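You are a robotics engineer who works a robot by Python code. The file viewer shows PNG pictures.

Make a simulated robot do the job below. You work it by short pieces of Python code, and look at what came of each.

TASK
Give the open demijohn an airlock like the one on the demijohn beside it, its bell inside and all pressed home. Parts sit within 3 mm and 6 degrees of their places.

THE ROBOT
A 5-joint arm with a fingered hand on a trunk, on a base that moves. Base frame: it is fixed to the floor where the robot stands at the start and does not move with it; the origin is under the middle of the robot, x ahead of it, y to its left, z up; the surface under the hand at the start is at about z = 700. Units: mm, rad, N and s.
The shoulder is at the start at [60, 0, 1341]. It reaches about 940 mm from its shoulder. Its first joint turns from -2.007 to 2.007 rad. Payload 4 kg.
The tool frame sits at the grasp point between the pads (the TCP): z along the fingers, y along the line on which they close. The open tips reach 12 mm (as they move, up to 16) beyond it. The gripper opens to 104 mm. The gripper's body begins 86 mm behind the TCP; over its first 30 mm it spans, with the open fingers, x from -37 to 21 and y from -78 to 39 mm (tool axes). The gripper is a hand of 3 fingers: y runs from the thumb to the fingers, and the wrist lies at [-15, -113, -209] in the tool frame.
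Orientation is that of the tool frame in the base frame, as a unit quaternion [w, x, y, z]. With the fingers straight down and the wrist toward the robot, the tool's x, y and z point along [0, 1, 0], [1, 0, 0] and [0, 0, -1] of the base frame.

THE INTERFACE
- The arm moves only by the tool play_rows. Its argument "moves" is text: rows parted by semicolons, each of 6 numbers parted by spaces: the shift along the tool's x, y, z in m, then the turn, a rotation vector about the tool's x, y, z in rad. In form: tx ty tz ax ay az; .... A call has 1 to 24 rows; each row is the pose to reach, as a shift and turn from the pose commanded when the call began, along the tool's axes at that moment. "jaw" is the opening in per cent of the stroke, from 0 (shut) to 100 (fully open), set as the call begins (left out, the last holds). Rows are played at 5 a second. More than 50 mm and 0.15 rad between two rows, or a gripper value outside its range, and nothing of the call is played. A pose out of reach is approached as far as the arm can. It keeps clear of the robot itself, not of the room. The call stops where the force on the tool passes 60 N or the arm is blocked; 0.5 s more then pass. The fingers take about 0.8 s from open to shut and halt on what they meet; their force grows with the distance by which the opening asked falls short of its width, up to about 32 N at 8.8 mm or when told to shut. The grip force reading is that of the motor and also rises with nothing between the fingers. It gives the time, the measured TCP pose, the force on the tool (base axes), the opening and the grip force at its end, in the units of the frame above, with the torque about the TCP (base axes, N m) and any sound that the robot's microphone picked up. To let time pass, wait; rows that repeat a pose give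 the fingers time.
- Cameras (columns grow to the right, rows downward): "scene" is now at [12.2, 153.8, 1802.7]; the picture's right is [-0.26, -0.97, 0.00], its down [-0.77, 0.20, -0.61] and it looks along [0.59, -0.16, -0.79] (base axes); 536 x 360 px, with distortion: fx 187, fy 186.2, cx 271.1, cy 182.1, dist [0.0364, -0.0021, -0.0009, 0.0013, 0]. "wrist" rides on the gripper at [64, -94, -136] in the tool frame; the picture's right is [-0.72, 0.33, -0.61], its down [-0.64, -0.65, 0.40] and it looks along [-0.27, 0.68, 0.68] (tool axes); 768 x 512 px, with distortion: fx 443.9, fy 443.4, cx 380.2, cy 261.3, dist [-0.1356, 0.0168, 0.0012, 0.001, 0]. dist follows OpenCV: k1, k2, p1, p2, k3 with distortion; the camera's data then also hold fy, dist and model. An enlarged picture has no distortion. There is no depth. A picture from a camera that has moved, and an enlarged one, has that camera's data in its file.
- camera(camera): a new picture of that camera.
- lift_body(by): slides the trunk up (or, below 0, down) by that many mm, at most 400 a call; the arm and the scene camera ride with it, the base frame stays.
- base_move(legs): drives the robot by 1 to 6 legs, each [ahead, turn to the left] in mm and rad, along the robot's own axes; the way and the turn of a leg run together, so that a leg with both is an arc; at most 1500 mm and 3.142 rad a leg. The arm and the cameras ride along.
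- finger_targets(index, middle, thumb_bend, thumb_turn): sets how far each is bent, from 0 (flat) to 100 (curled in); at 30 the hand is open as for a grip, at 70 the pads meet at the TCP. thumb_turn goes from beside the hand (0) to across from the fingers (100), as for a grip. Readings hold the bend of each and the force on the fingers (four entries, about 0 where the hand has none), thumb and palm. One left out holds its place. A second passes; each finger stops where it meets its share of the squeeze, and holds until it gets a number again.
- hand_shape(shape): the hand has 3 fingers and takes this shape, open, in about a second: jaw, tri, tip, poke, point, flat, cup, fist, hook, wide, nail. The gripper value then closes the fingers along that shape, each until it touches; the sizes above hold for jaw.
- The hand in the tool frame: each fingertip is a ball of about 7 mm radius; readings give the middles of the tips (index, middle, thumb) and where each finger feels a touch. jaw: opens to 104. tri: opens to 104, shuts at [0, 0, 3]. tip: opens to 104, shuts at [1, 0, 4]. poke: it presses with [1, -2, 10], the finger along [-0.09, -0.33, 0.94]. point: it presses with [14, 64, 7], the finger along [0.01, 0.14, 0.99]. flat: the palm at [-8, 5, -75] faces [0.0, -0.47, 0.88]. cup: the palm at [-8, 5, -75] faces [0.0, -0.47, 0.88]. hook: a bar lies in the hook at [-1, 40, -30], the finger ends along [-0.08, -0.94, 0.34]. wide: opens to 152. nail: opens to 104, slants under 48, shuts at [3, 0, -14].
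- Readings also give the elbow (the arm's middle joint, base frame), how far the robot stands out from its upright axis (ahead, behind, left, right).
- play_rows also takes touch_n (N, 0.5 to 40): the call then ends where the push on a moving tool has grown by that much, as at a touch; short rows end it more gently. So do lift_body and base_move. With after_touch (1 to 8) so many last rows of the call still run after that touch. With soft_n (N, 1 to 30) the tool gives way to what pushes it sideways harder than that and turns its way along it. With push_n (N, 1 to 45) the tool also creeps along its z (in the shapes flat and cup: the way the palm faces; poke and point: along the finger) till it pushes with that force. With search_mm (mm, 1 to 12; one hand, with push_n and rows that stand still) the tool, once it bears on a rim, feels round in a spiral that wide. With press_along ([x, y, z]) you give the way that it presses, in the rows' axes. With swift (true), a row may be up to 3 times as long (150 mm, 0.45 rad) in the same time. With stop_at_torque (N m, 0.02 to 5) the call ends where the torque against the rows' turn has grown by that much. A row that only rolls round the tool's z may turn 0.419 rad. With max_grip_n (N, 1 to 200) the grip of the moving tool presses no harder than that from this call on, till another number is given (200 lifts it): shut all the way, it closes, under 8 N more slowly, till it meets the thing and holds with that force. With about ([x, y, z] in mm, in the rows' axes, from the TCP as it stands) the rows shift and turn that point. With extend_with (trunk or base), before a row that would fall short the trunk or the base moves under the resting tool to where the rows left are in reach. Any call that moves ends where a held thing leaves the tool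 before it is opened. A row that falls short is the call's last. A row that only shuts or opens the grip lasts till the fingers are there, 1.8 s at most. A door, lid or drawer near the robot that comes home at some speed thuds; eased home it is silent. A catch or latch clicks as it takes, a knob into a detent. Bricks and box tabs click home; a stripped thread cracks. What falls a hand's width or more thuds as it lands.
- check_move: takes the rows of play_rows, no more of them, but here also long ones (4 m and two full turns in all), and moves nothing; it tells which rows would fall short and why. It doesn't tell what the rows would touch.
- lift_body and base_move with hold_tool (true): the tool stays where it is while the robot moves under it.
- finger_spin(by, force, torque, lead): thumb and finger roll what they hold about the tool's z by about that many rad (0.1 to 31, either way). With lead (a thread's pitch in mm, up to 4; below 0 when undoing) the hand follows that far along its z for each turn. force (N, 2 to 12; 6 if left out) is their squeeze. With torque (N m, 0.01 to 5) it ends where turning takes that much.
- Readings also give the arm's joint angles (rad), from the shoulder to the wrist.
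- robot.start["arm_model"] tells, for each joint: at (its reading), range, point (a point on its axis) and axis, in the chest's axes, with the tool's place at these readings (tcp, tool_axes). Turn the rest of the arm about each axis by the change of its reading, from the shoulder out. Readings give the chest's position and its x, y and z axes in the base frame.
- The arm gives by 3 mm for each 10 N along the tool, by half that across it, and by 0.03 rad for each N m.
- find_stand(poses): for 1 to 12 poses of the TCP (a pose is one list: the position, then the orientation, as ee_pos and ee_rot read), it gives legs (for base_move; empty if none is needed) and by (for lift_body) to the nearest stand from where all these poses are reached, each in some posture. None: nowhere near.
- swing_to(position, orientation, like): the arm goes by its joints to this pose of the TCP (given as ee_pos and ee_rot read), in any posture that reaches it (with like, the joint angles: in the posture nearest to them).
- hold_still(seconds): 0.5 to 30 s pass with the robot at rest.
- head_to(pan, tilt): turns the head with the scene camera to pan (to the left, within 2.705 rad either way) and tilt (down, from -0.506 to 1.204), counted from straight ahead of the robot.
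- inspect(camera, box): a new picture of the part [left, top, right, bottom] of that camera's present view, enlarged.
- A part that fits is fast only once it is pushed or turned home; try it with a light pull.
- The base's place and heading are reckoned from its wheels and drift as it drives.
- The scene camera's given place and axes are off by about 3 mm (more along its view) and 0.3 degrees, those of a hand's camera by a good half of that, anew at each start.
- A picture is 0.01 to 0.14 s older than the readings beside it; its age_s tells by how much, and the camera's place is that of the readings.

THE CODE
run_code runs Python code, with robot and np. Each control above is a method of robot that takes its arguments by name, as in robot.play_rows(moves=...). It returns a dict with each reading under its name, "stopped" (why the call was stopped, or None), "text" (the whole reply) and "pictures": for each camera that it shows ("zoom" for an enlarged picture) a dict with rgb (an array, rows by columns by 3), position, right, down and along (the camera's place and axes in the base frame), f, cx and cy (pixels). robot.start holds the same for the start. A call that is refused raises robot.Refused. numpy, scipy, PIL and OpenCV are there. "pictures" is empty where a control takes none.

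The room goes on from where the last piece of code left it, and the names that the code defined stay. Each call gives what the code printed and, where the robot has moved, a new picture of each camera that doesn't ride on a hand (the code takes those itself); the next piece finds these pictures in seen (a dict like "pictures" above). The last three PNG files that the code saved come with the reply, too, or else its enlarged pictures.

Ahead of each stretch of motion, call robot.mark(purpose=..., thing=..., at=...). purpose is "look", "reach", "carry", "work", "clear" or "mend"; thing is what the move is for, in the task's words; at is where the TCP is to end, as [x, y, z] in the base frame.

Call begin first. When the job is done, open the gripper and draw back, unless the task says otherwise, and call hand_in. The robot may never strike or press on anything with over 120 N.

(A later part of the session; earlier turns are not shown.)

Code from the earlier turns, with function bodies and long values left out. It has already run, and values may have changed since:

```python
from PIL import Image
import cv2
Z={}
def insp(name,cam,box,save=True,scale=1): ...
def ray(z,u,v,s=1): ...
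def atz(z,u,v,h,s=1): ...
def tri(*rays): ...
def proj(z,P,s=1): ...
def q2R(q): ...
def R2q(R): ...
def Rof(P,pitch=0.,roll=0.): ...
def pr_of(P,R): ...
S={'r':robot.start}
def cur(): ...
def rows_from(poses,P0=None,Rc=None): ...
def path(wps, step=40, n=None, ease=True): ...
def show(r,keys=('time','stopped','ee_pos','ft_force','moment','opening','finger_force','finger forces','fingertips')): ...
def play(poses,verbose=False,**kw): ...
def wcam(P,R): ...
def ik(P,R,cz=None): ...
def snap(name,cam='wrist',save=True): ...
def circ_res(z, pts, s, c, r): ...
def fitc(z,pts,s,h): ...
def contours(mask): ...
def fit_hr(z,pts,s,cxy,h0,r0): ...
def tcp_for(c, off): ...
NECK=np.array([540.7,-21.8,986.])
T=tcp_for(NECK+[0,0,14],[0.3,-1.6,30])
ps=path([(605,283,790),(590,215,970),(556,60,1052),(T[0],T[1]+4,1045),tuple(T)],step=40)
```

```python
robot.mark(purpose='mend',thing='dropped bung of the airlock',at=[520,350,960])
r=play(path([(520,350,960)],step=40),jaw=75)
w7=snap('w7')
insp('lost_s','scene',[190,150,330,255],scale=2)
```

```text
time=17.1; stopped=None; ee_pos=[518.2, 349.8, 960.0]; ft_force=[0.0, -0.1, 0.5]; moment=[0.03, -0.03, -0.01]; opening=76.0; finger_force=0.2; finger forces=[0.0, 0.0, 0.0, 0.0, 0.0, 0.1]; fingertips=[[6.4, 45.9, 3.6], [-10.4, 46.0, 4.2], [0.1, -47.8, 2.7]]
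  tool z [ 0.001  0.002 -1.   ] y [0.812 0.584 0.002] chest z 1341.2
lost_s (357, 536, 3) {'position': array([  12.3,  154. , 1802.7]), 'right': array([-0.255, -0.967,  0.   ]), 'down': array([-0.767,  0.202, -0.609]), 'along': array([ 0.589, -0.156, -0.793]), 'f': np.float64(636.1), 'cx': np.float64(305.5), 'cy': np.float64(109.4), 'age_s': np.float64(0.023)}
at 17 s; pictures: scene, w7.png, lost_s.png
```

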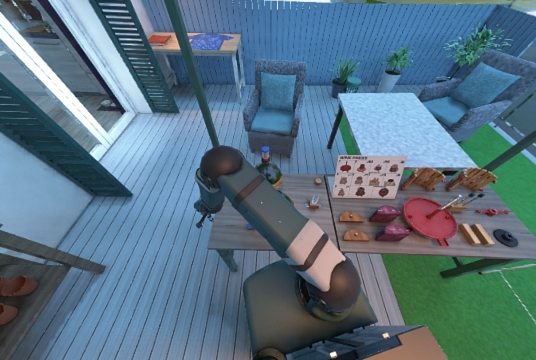

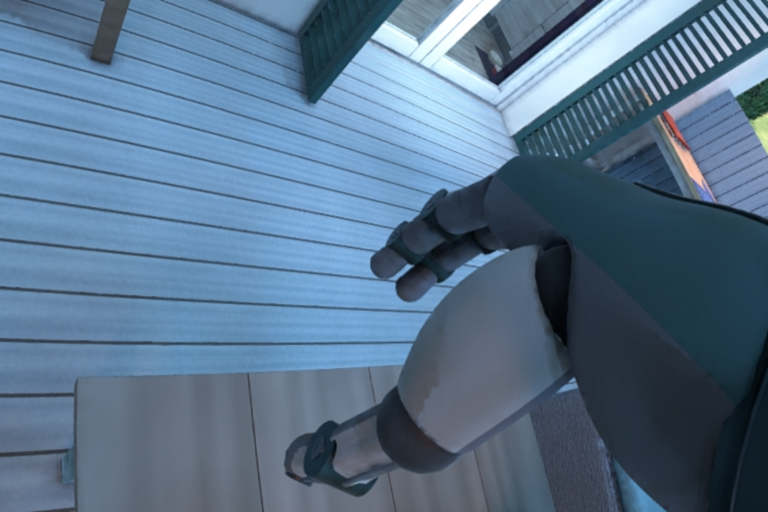

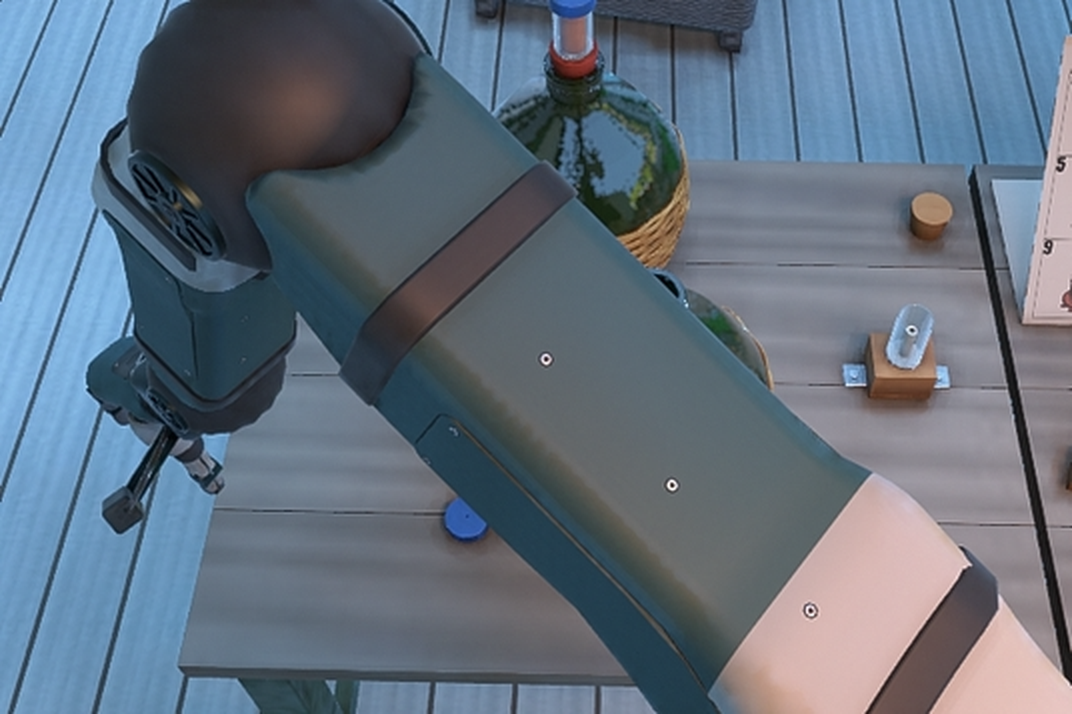

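```python
robot.mark(purpose='mend',thing='dropped bung of the airlock',at=[480,-50,1075])
ps=path([(520,200,1050),(480,-50,1075,-0.1,0)],step=44)
print(robot.check_move(moves=rows_from(ps))['text'])
r=play(ps)
w8=snap('w8')
insp('lost_s','scene',[190,150,330,255],scale=2)
```

```text
every row is in reach
fingertips at the last pose, as now bent (base frame): [[528.0, -52.0, 1077.0], [526.0, -69.0, 1077.0], [436.0, -44.0, 1069.0]]
time=20.0; stopped=None; ee_pos=[482.6, -50.9, 1075.8]; ft_force=[0.2, -0.1, 0.4]; moment=[0.05, -0.02, -0.01]; opening=75.5; finger_force=0.1; finger forces=[0.0, 0.0, 0.0, 0.0, 0.1, 0.0]; fingertips=[[6.4, 45.9, 3.6], [-10.4, 46.0, 4.2], [0.1, -47.8, 2.7]]
  tool z [ 0.102 -0.018 -0.995] y [ 0.983 -0.152  0.104] chest z 1341.2
lost_s (357, 536, 3) {'position': array([  12. ,  153.8, 1802.7]), 'right': array([-0.255, -0.967,  0.   ]), 'down': array([-0.767,  0.202, -0.609]), 'along': array([ 0.589, -0.156, -0.793]), 'f': np.float64(636.1), 'cx': np.float64(305.5), 'cy': np.float64(109.4), 'age_s': np.float64(0.049)}
at 20 s; pictures: scene, w8.png, lost_s.png
```

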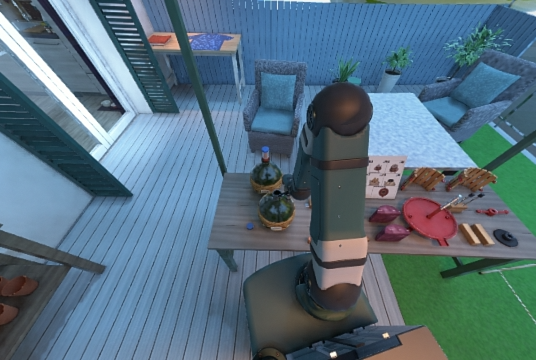

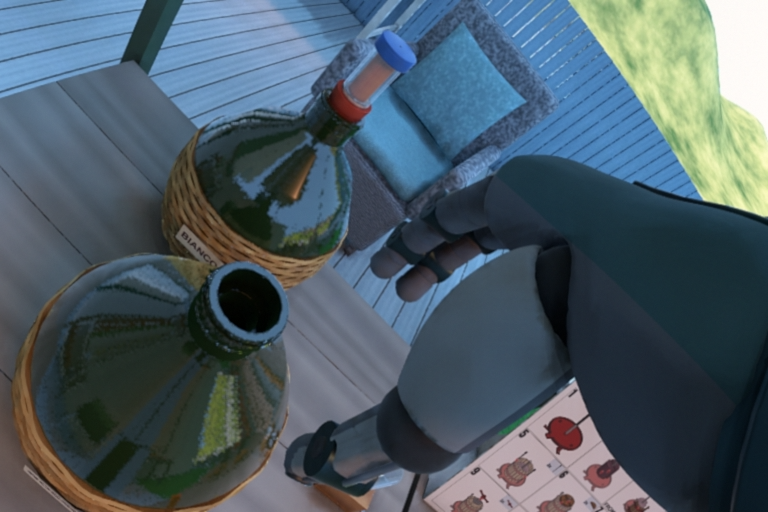

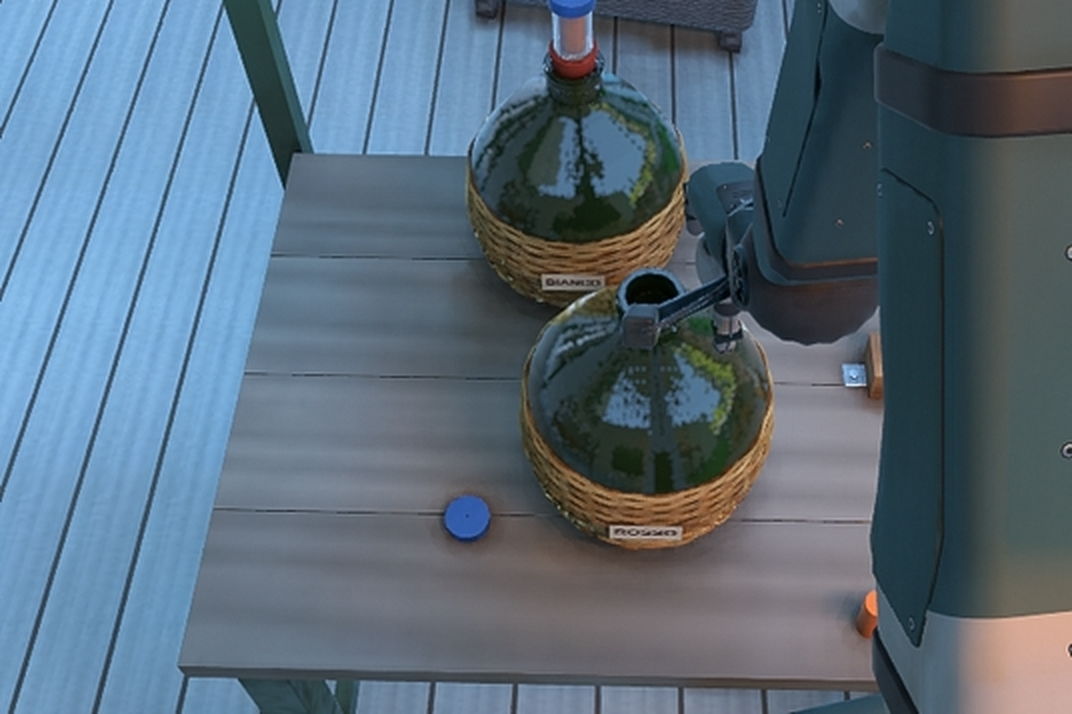

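```python
insp('e1','wrist',[60,150,420,390],scale=1.5)
insp('e2','scene',[195,235,330,325],scale=2)
insp('e3','scene',[180,110,315,200],scale=2)
```

```text
e1 (512, 768, 3) {'position': array([ 386.7,   30.1, 1200.4]), 'right': array([ 0.15 , -0.751,  0.643]), 'down': array([-0.699, -0.54 , -0.469]), 'along': array([ 0.699, -0.379, -0.606]), 'f': np.float64(860.5), 'cx': np.float64(686.8), 'cy': np.float64(237.9), 'age_s': np.float64(0.027)}
e2 (357, 536, 3) {'position': array([  12. ,  153.8, 1802.7]), 'right': array([-0.255, -0.967,  0.   ]), 'down': array([-0.767,  0.202, -0.609]), 'along': array([ 0.589, -0.156, -0.793]), 'f': np.float64(747.6), 'cx': np.float64(302.2), 'cy': np.float64(-208.7), 'age_s': np.float64(0.049)}
e3 (357, 536, 3) {'position': array([  12. ,  153.8, 1802.7]), 'right': array([-0.255, -0.967,  0.   ]), 'down': array([-0.767,  0.202, -0.609]), 'along': array([ 0.589, -0.156, -0.793]), 'f': np.float64(743.6), 'cx': np.float64(360.8), 'cy': np.float64(285.8), 'age_s': np.float64(0.049)}
at 20 s; pictures: e1.png, e2.png, e3.png
```

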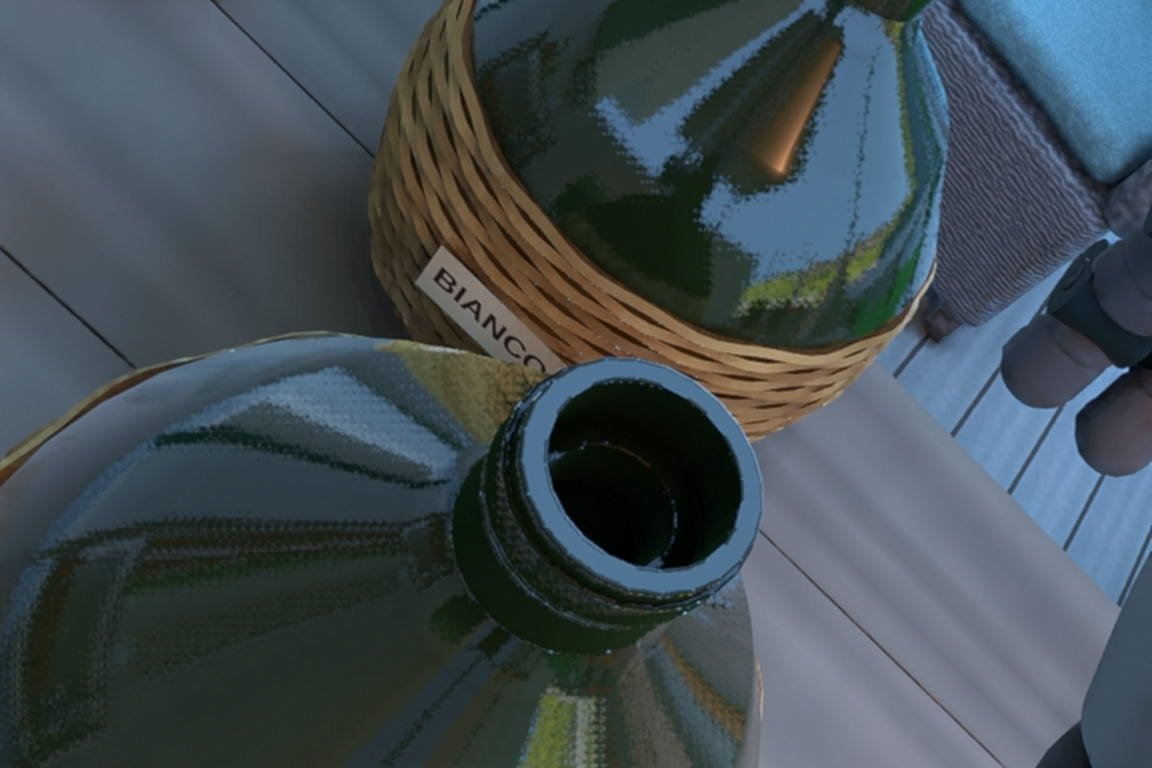

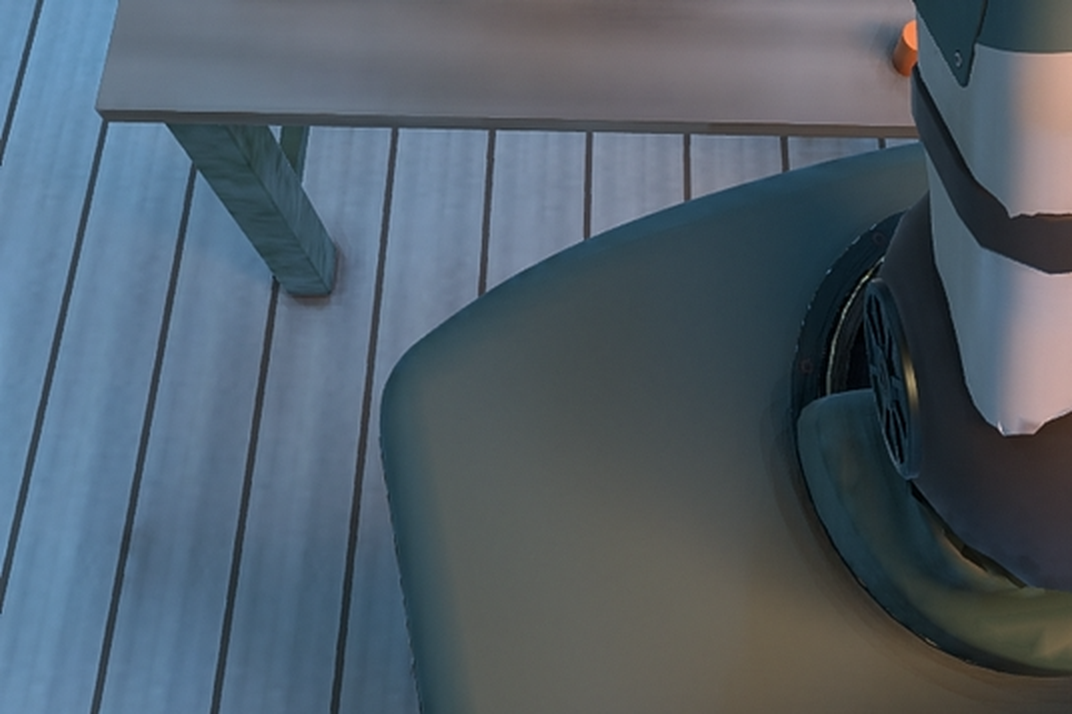

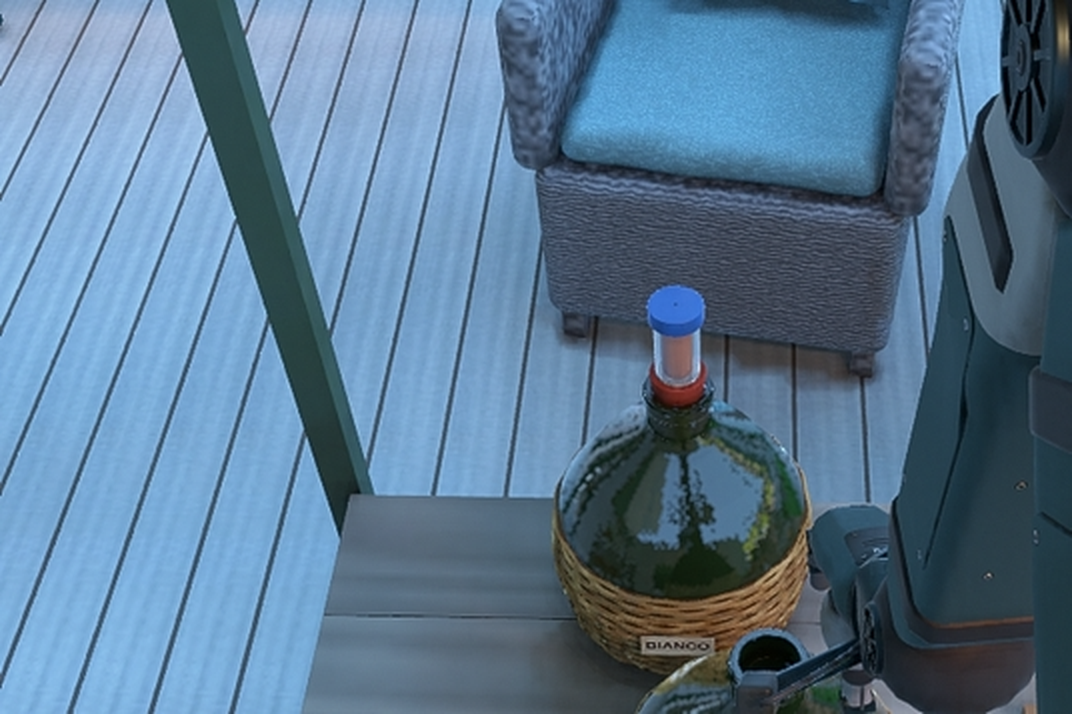

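```python
def ortho(z,h,xr,yr,res):
    xs=np.arange(xr[1],xr[0],-res); ys=np.arange(yr[1],yr[0],-res)
    X,Y=np.meshgrid(xs,ys,indexing='ij')
    Pn=np.stack([X.ravel(),Y.ravel(),np.full(X.size,h)],1)
    uv=proj(z,Pn); D=Pn-z['position']; wv=D@z['along']
    bad=(wv<0.55*np.linalg.norm(D,axis=1))
    uv[bad]=-10
    return cv2.remap(z['rgb'],uv[:,0].reshape(X.shape).astype(np.float32),uv[:,1].reshape(X.shape).astype(np.float32),cv2.INTER_LINEAR)
ims=[ortho(Z[k],701,(250,1000),(-450,450),2.) for k in ['w5','w7','w8','lost_s']]
Image.fromarray(np.vstack([np.hstack(ims[:2]),np.hstack(ims[2:])])).save('o1.png')
ims=[ortho(Z[k],0,(-200,2200),(-1200,1600),6.) for k in ['w6','w7','w8','s6']]
Image.fromarray(np.vstack([np.hstack(ims[:2]),np.hstack(ims[2:])])).save('o2.png')
for uv in [(293,153),(179,664)]: print(atz(Z['lost_s'],*uv,701,2))
print(atz(Z['e2'],310,296,0,2))
```

```text
[1015.166  263.688  701.   ]
[458.878 420.879 701.   ]
[467.966 372.771   0.   ]
at 20 s; pictures: o1.png, o2.png
```

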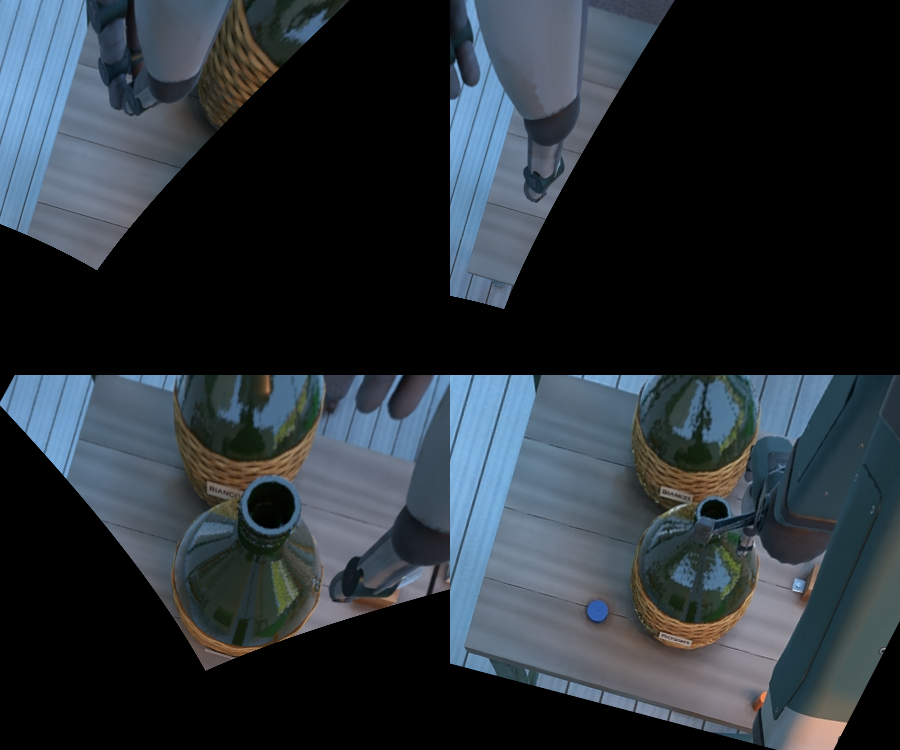

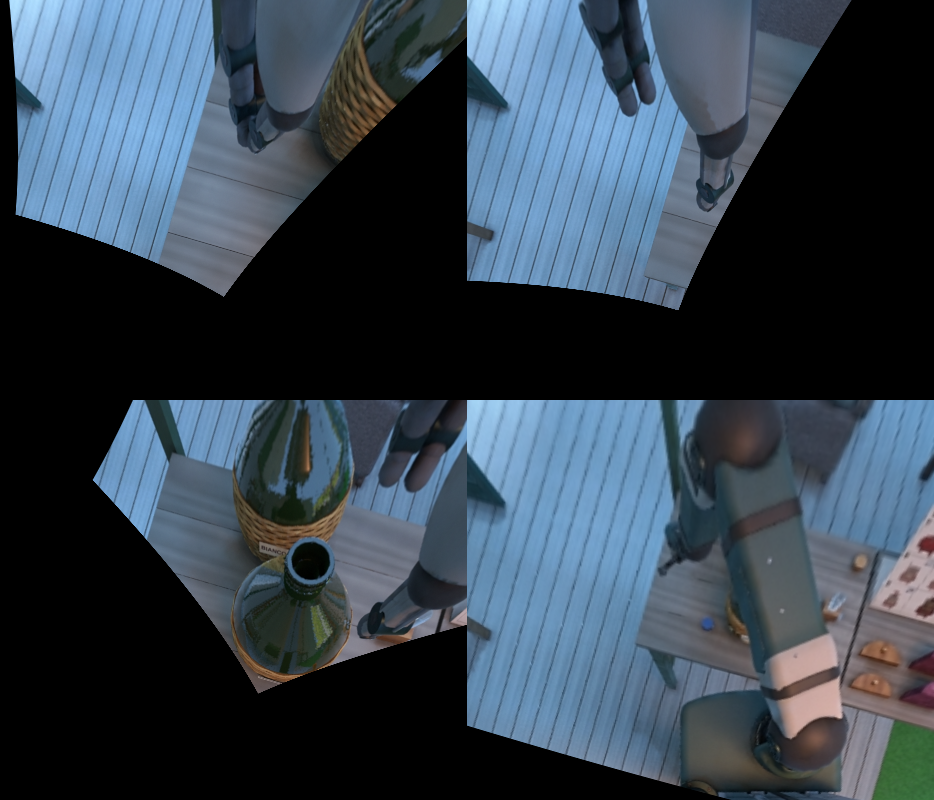

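```python
hm=np.zeros((512,768),np.uint8)
cv2.fillPoly(hm,[np.array([(365,260),(440,185),(520,150),(600,165),(768,205),(768,512),(650,512),(580,390),(440,475),(360,500),(280,480),(285,435),(385,395),(415,330),(392,300)])],1)
TAB=np.array([[459,421],[1015,264],[800,-468],[255,-320]],np.float32)
prof=[(701,80),(740,98),(790,110),(840,112),(880,100),(920,65),(950,30),(986,27)]
DJ=[np.array([540.7,-21.8]),np.array([799,-25.])]
def vis(c,pts):
    uv=proj(c,pts); D=pts-c['position']; ok=(D@c['along']>0.6*np.linalg.norm(D,axis=1))
    ok&=(uv[:,0]>5)&(uv[:,0]<763)&(uv[:,1]>5)&(uv[:,1]<507)
    iu=np.clip(uv,0,[767,511]).astype(int); ok&=hm[iu[:,1],iu[:,0]]==0
    o=c['position']
    for h in np.arange(725,986,15):
        if h>=o[2]: continue
        t=(h-o[2])/D[:,2]; Q=o[:2]+D[:,:2]*t[:,None]; rr=np.interp(h,*zip(*prof))
        for d in DJ: ok&=~((np.linalg.norm(Q-d,axis=1)<rr)&(t<1))
    for h in (701,640):
        if o[2]>h:
            t=(h-o[2])/D[:,2]; Q=o[:2]+D[:,:2]*t[:,None]
            ins=np.array([cv2.pointPolygonTest(TAB,(float(a),float(b)),False)>0 for a,b in Q])
            ok&=~(ins&(t<1)&(t>0))
    return ok
gap=np.array([(x,y,722.) for x in range(600,760,12) for y in range(-130,80,12) if min(np.linalg.norm(np.array([x,y])-d) for d in DJ)>108])
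gap=gap[~vis(Z['w8'],gap)]
flo=np.array([(x,y,20.) for x in range(500,1400,60) for y in range(-100,520,60)])
best=[]
for x in (560,620,680):
  for y in (-60,0,60,120,180):
    for z in (1100,1160):
      for pt in (0,0.3,0.6):
        for ro in (0,-0.8,0.8):
            P=np.array([x,y,z]);R=Rof(P,pt,ro);q,D=ik(P,R)
            if q is None or q[1]>2.55 or q[0]<-0.3: continue
            best.append((vis(wcam(P,R),gap).mean(),x,y,z,pt,ro))
print(len(gap),sorted(best)[::-1][:10])
best=[]
for x,y in ((350,600),(450,600),(520,550),(400,700),(500,650)):
    for z in (750,850,950):
      for pt in (0.3,0.6,0.8):
        for ro in (0,-0.8,0.8,-1.6,1.6,-2.4,2.4):
            P=np.array([x,y,z]);R=Rof(P,pt,ro);q,D=ik(P,R)
            if q is None or q[1]>2.55 or q[0]<-0.3: continue
            best.append((vis(wcam(P,R),flo).mean(),x,y,z,pt,ro))
print(sorted(best)[::-1][:12])
```

```text
122 [(np.float64(0.8852459016393442), 620, -60, 1160, 0.6, 0.8), (np.float64(0.8852459016393442), 620, -60, 1100, 0.6, 0.8), (np.float64(0.8688524590163934), 680, -60, 1160, 0.6, 0), (np.float64(0.8688524590163934), 680, -60, 1100, 0.6, 0), (np.float64(0.8442622950819673), 680, -60, 1160, 0.3, 0.8), (np.float64(0.8442622950819673), 680, -60, 1100, 0.3, 0.8), (np.float64(0.8360655737704918), 620, 0, 1160, 0.6, 0.8), (np.float64(0.8278688524590164), 680, 0, 1160, 0.6, 0), (np.float64(0.819672131147541), 680, 0, 1160, 0.3, 0.8), (np.float64(0.819672131147541), 680, 0, 1100, 0.6, 0)]
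[(np.float64(0.4909090909090909), 350, 600, 950, 0.6, 1.6), (np.float64(0.48484848484848486), 520, 550, 850, 0.3, 1.6), (np.float64(0.48484848484848486), 350, 600, 850, 0.6, 1.6), (np.float64(0.4727272727272727), 450, 600, 850, 0.3, 1.6), (np.float64(0.46060606060606063), 350, 600, 750, 0.3, 1.6), (np.float64(0.43636363636363634), 520, 550, 950, 0.3, 1.6), (np.float64(0.43636363636363634), 350, 600, 850, 0.3, 1.6), (np.float64(0.4303030303030303), 520, 550, 950, 0.6, 2.4), (np.float64(0.4303030303030303), 450, 600, 950, 0.3, 1.6), (np.float64(0.41818181818181815), 350, 600, 950, 0.3, 1.6), (np.float64(0.4), 520, 550, 950, 0.3, -1.6), (np.float64(0.37575757575757573), 350, 600, 950, 0.6, -1.6)]
at 20 s; pictures: none, as the robot has not moved
```

```python
robot.mark(purpose='mend',thing='dropped bung of the airlock',at=[610,-20,1150])
ps=path([(540,-45,1125,0.15,0.25),(610,-20,1150,0.55,0.7)],step=44)
print(len(ps),robot.check_move(moves=rows_from(ps))['text'])
r=play(ps)
w9=snap('w9')
```

```text
11 every row is in reach
fingertips at the last pose, as now bent (base frame): [[640.0, -41.0, 1122.0], [628.0, -52.0, 1121.0], [580.0, 8.0, 1173.0]]
time=22.5; stopped=None; ee_pos=[610.1, -21.8, 1151.4]; ft_force=[-0.6, -0.3, 0.5]; moment=[0.0, 0.03, 0.0]; opening=75.5; finger_force=0.0; finger forces=[0.0, 0.0, 0.1, 0.0, 0.1, 0.0]; fingertips=[[6.4, 45.9, 3.6], [-10.4, 46.0, 4.2], [0.1, -47.8, 2.7]]
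  tool z [-0.345  0.423 -0.838] y [ 0.609 -0.578 -0.543] chest z 1341.2
at 22 s; pictures: scene, w9.png
```

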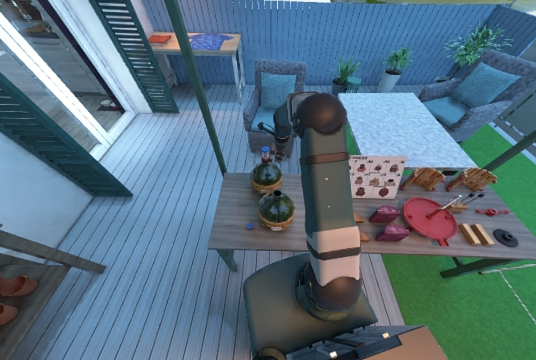

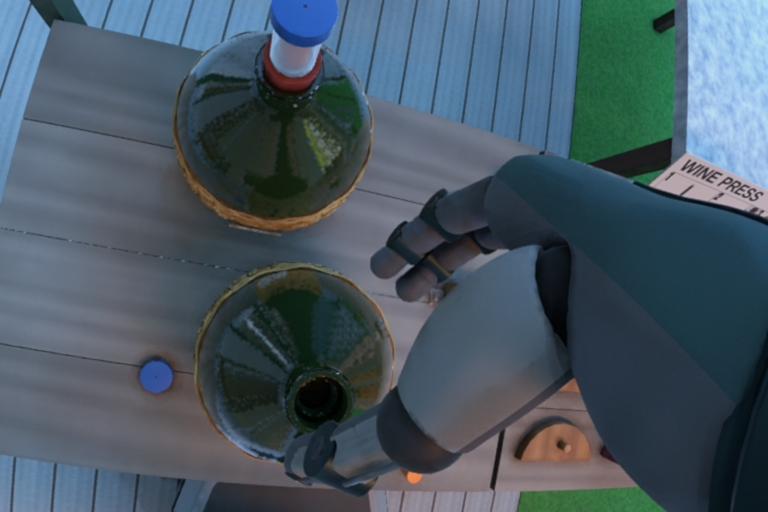

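```python
insp('neck_w9','wrist',[260,350,380,440],scale=1.5,save=False)
insp('ref_w9','wrist',[220,0,370,110],scale=1.5,save=False)
insp('cap_w9','wrist',[110,345,200,410],scale=1.5,save=False)
robot.mark(purpose='mend',thing='dropped bung of the airlock',at=[440,600,880])
ps=path([(590,250,1130,0.5,1.0),(500,520,990,0.45,1.4),(440,600,880,0.42,1.6)],step=45)
print(len(ps),robot.check_move(moves=rows_from(ps))['text'])
r=play(ps)
w10=snap('w10')
```

```text
neck_w9 (512, 768, 3) {'position': array([ 646.1,   22.4, 1320.4]), 'right': array([-0.103, -0.951,  0.293]), 'down': array([-0.995,  0.102, -0.02 ]), 'along': array([-0.011, -0.294, -0.956]), 'f': np.float64(2377.5), 'cx': np.float64(717.6), 'cy': np.float64(-478.1), 'age_s': np.float64(0.035)}
ref_w9 (512, 768, 3) {'position': array([ 646.1,   22.4, 1320.4]), 'right': array([-0.103, -0.951,  0.293]), 'down': array([-0.995,  0.102, -0.02 ]), 'along': array([-0.011, -0.294, -0.956]), 'f': np.float64(1773.8), 'cx': np.float64(750.6), 'cy': np.float64(1128.1), 'age_s': np.float64(0.035)}
cap_w9 (512, 768, 3) {'position': array([ 646.1,   22.4, 1320.4]), 'right': array([-0.103, -0.951,  0.293]), 'down': array([-0.995,  0.102, -0.02 ]), 'along': array([-0.011, -0.294, -0.956]), 'f': np.float64(3078.2), 'cx': np.float64(2036.9), 'cy': np.float64(-597.3), 'age_s': np.float64(0.035)}
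20 every row is in reach
fingertips at the last pose, as now bent (base frame): [[474.0, 592.0, 851.0], [464.0, 579.0, 847.0], [405.0, 621.0, 905.0]]
time=26.8; stopped=None; ee_pos=[438.8, 602.6, 879.9]; ft_force=[-0.5, 0.8, 0.7]; moment=[0.0, -0.01, 0.04]; opening=75.5; finger_force=0.0; finger forces=[0.0, 0.0, 0.1, 0.0, 0.0, 0.0]; fingertips=[[6.4, 45.9, 3.6], [-10.4, 46.0, 4.2], [0.1, -47.8, 2.7]]
  tool z [-0.379  0.507 -0.774] y [ 0.717 -0.368 -0.592] chest z 1341.2
at 27 s; pictures: scene, w10.png
```

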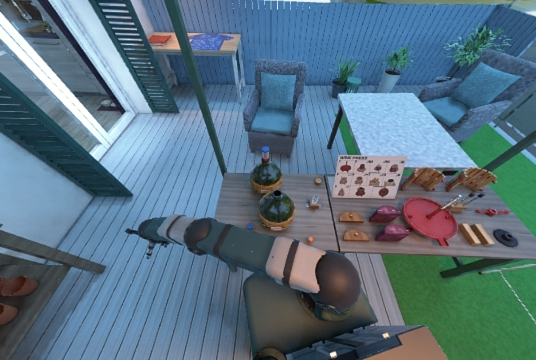

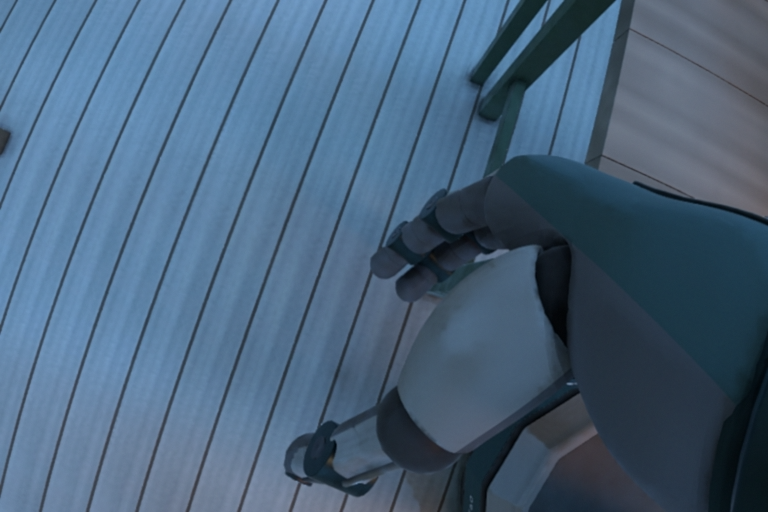

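```python
insp('f1','scene',[205,140,385,260],scale=2)
insp('f2','scene',[340,140,536,300],scale=2)
insp('f3','scene',[180,230,420,360],scale=2)
```

```text
f1 (357, 536, 3) {'position': array([  12.3,  154.3, 1802.7]), 'right': array([-0.255, -0.967,  0.   ]), 'down': array([-0.767,  0.202, -0.609]), 'along': array([ 0.589, -0.156, -0.793]), 'f': np.float64(557.2), 'cx': np.float64(199.0), 'cy': np.float64(125.5), 'age_s': np.float64(0.021)}
f2 (357, 536, 3) {'position': array([  12.3,  154.3, 1802.7]), 'right': array([-0.255, -0.967,  0.   ]), 'down': array([-0.767,  0.202, -0.609]), 'along': array([ 0.589, -0.156, -0.793]), 'f': np.float64(422.2), 'cx': np.float64(-64.2), 'cy': np.float64(94.6), 'age_s': np.float64(0.021)}
f3 (357, 536, 3) {'position': array([  12.3,  154.3, 1802.7]), 'right': array([-0.255, -0.967,  0.   ]), 'down': array([-0.767,  0.202, -0.609]), 'along': array([ 0.589, -0.156, -0.793]), 'f': np.float64(425.6), 'cx': np.float64(205.5), 'cy': np.float64(-46.0), 'age_s': np.float64(0.021)}
at 27 s; pictures: f1.png, f2.png, f3.png
```

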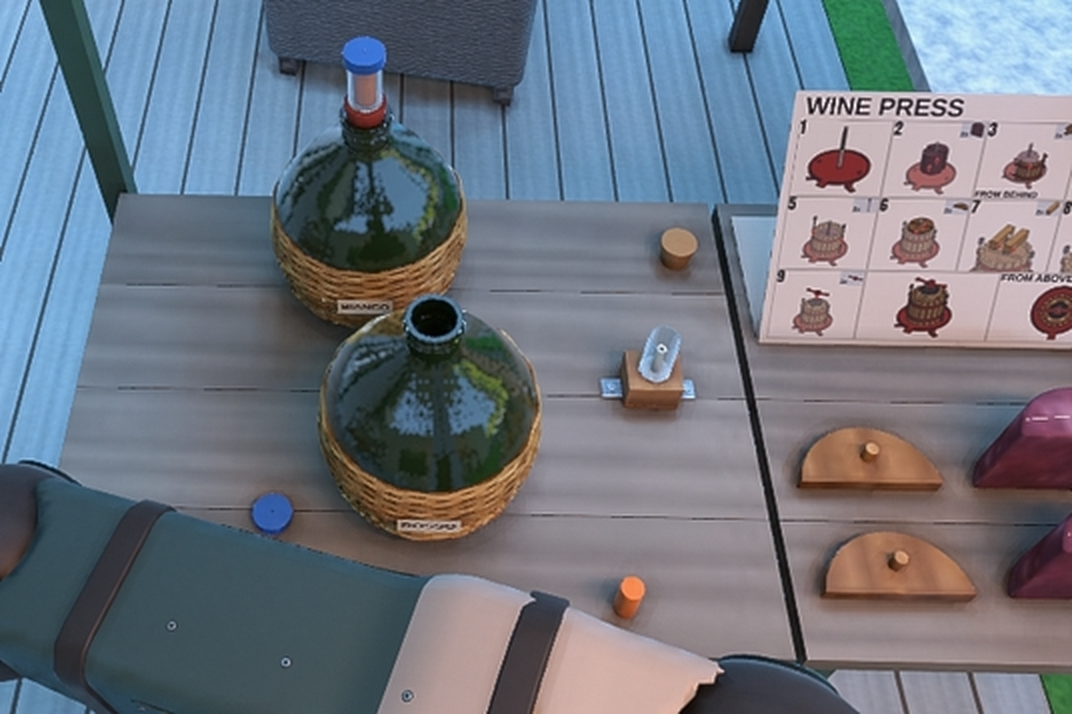

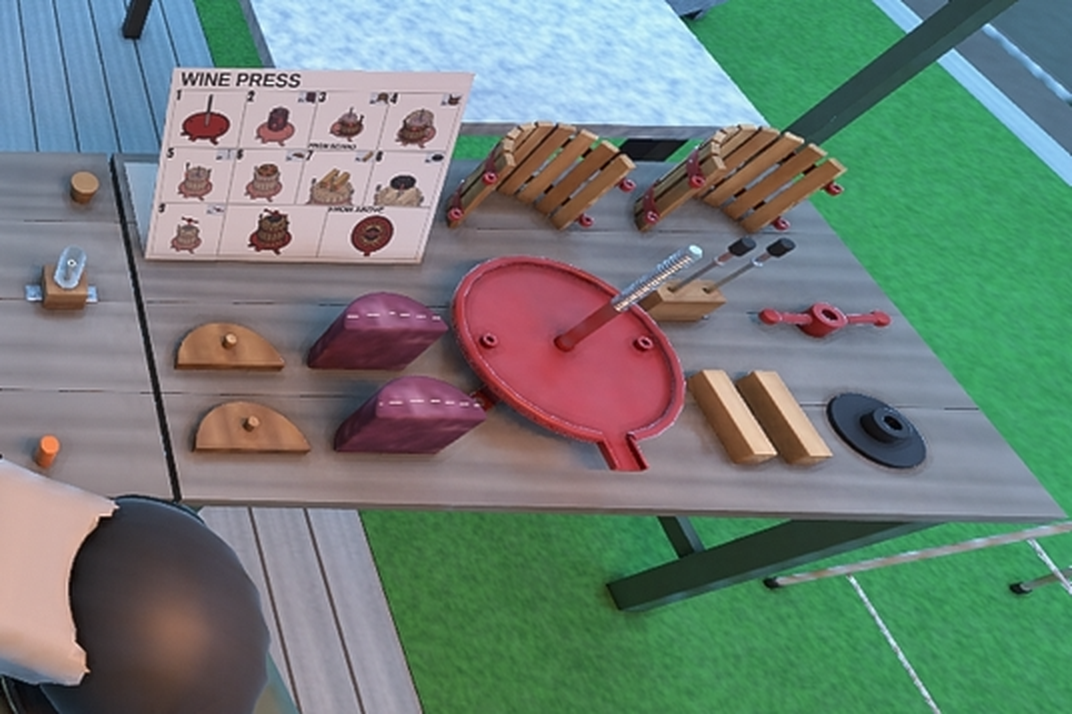

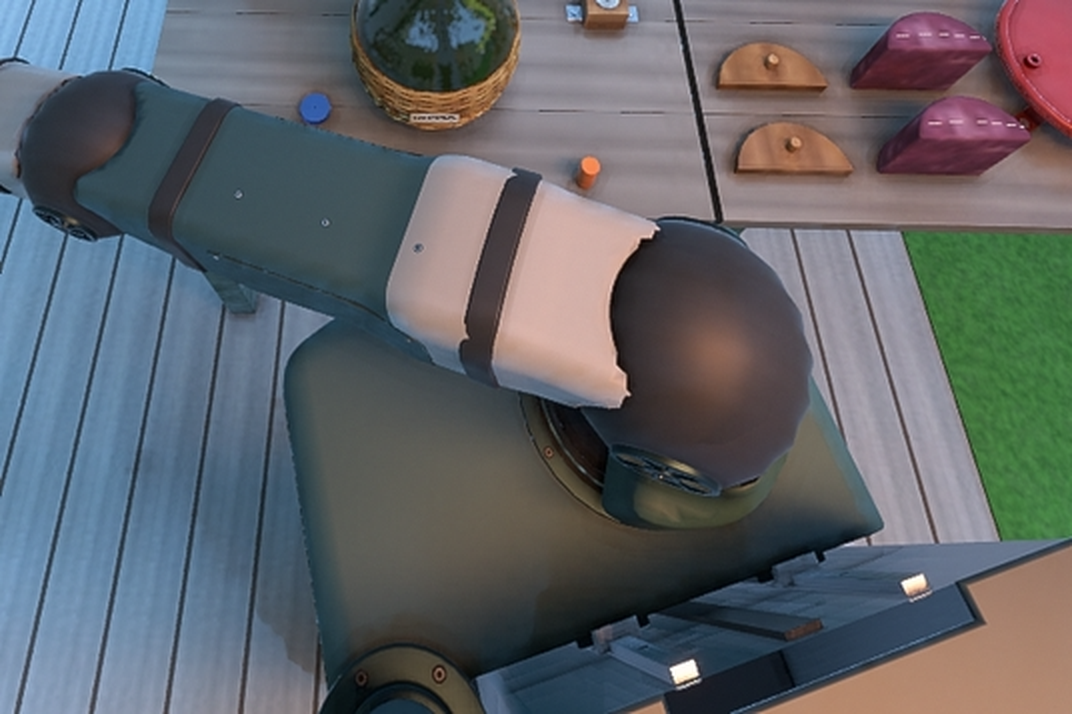

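```python
insp('g1','wrist',[260,420,400,512],scale=1.5)
insp('g2','wrist',[420,340,680,512],scale=1.5)
insp('g3','wrist',[380,0,680,310],scale=1.5)
print(atz(w10,305,482,15))
```

```text
g1 (512, 768, 3) {'position': array([ 459.7,  618.2, 1055.9]), 'right': array([ 0.046, -0.992,  0.121]), 'down': array([-0.996, -0.055, -0.069]), 'along': array([ 0.075, -0.117, -0.99 ]), 'f': np.float64(2186.3), 'cx': np.float64(647.3), 'cy': np.float64(-795.9), 'age_s': np.float64(0.033)}
g2 (512, 768, 3) {'position': array([ 459.7,  618.2, 1055.9]), 'right': array([ 0.046, -0.992,  0.121]), 'down': array([-0.996, -0.055, -0.069]), 'along': array([ 0.075, -0.117, -0.99 ]), 'f': np.float64(1116.4), 'cx': np.float64(-91.4), 'cy': np.float64(-199.2), 'age_s': np.float64(0.033)}
g3 (512, 768, 3) {'position': array([ 459.7,  618.2, 1055.9]), 'right': array([ 0.046, -0.992,  0.121]), 'down': array([-0.996, -0.055, -0.069]), 'along': array([ 0.075, -0.117, -0.99 ]), 'f': np.float64(647.6), 'cx': np.float64(135.0), 'cy': np.float64(436.2), 'age_s': np.float64(0.033)}
[ 14.31  647.477  15.   ]
at 27 s; pictures: g1.png, g2.png, g3.png
```

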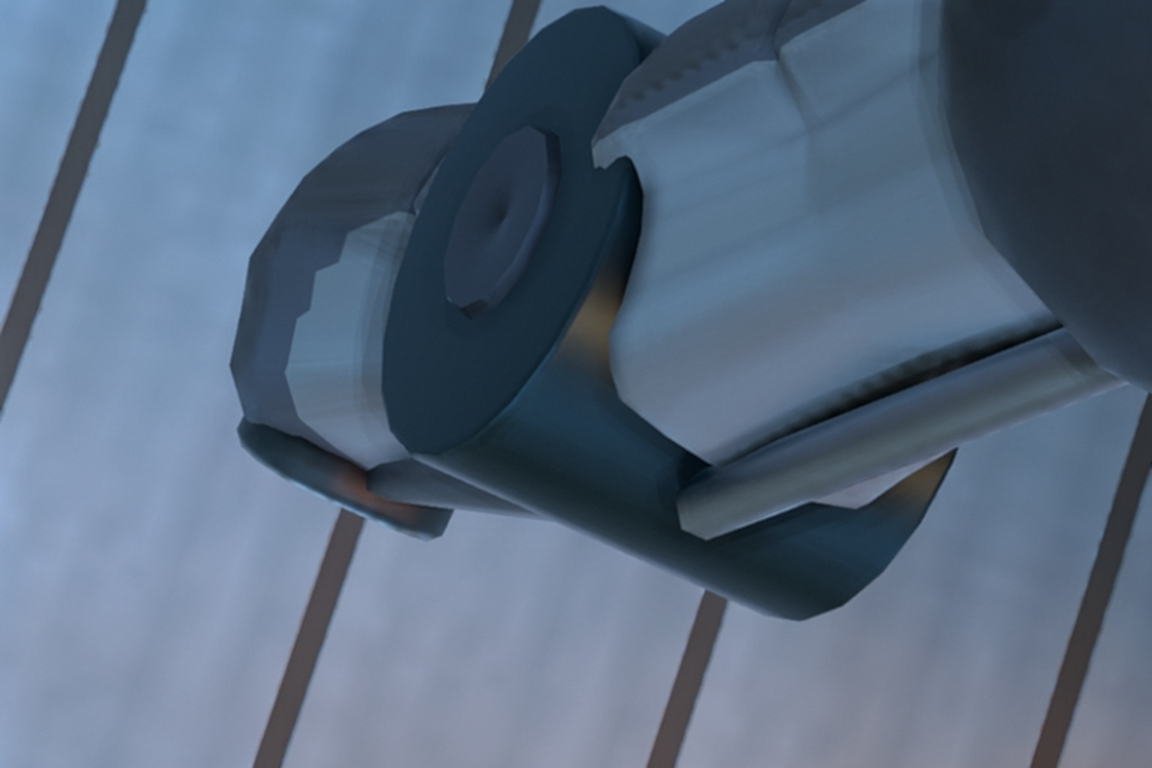

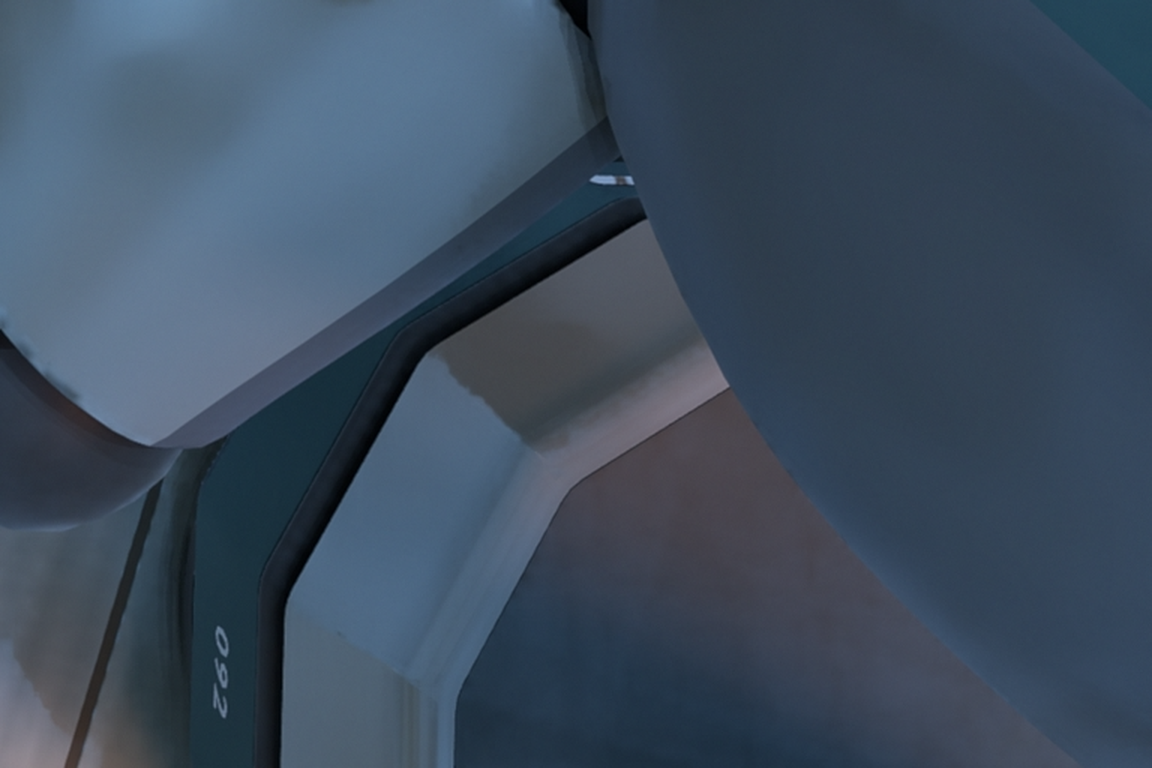

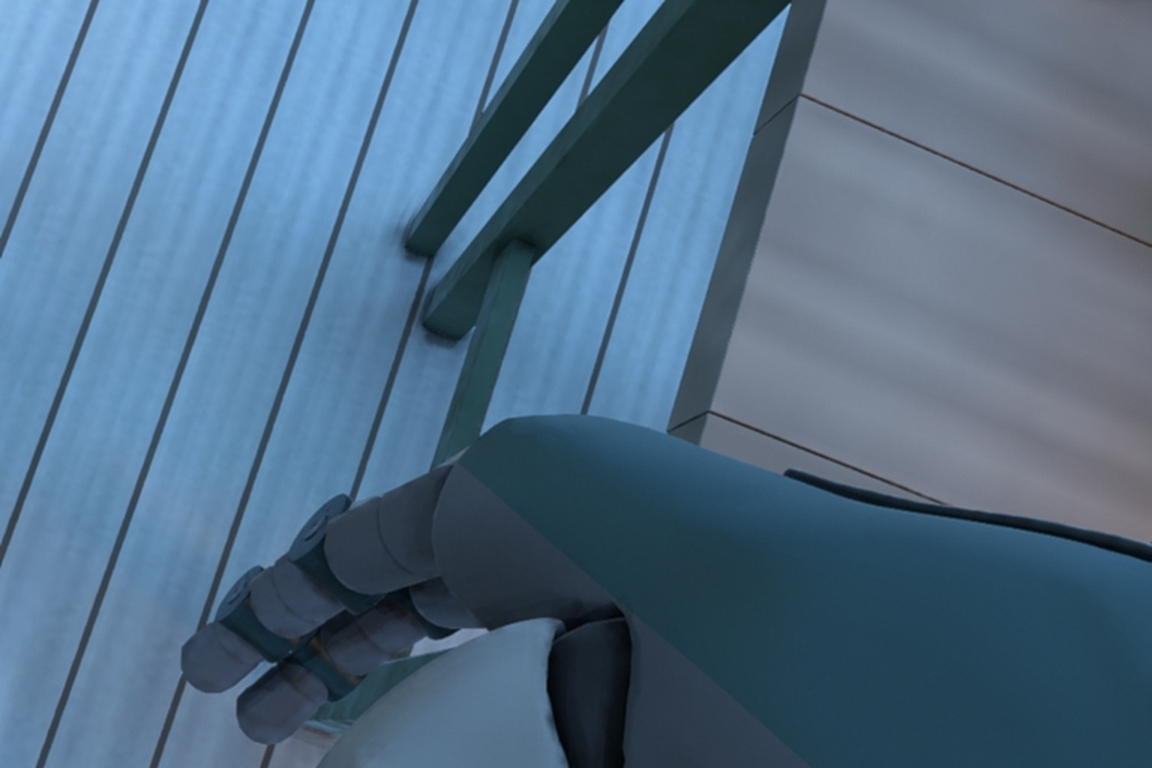

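```python
ims=[ortho(Z[k],0,(-400,2000),(-1200,1600),5.) for k in ['w9','w10']]
Image.fromarray(np.hstack(ims)).save('o2.png')
robot.mark(purpose='mend',thing='dropped bung of the airlock',at=[439,603,880])
r=robot.head_to(pan=2.3,tilt=0.95); S['r']=r; print(r['text'])
insp('back','scene',[0,0,536,360],scale=2)
```

```text
time: 29.5
ee_pos: [438.9, 602.5, 880.3]
ee_rot: [-0.333, 0.826, 0.453, -0.047]
ft_force: [-0.3, 0.2, -1.0]
moment: [0.02, 0.03, 0.01]
opening: 75.5
finger_force: 0.0
shape: jaw
bend: [41.0, 40.0, 41.0, 99.0]
finger forces: [0.0, 0.0, 0.0, 0.0, 0.0, 0.1]
fingertips: [[6.4, 45.9, 3.6], [-10.4, 46.0, 4.2], [0.1, -47.8, 2.7]]
joint angles: [-0.96, 1.593, 0.0, 0.641, 0.0, 0.681, 1.604]
elbow: [253.9, 279.0, 1297.1]
trunk travel left (down, up): [-854.0, 136.0]
robot x, y, heading: [-0.7, -3.5, -0.002]
stands out: [509.0, 286.0, 636.0, 326.0]
chest position: [-0.7, 0.2, 1341.2]
chest axes: [[1.0, 0.0, 0.0], [0.0, 1.0, -0.0003], [0.0, 0.0003, 1.0]]
head pan, tilt: [2.3, 0.951]
back (357, 536, 3) {'position': array([-108.4,  227.5, 1800.1]), 'right': array([ 0.746,  0.666, -0.   ]), 'down': array([ 0.542, -0.607, -0.581]), 'along': array([-0.387,  0.433, -0.814]), 'f': np.float64(190.5), 'cx': np.float64(270.6), 'cy': np.float64(180.2), 'age_s': np.float64(0.04)}
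at 30 s; pictures: scene, o2.png, back.png
```

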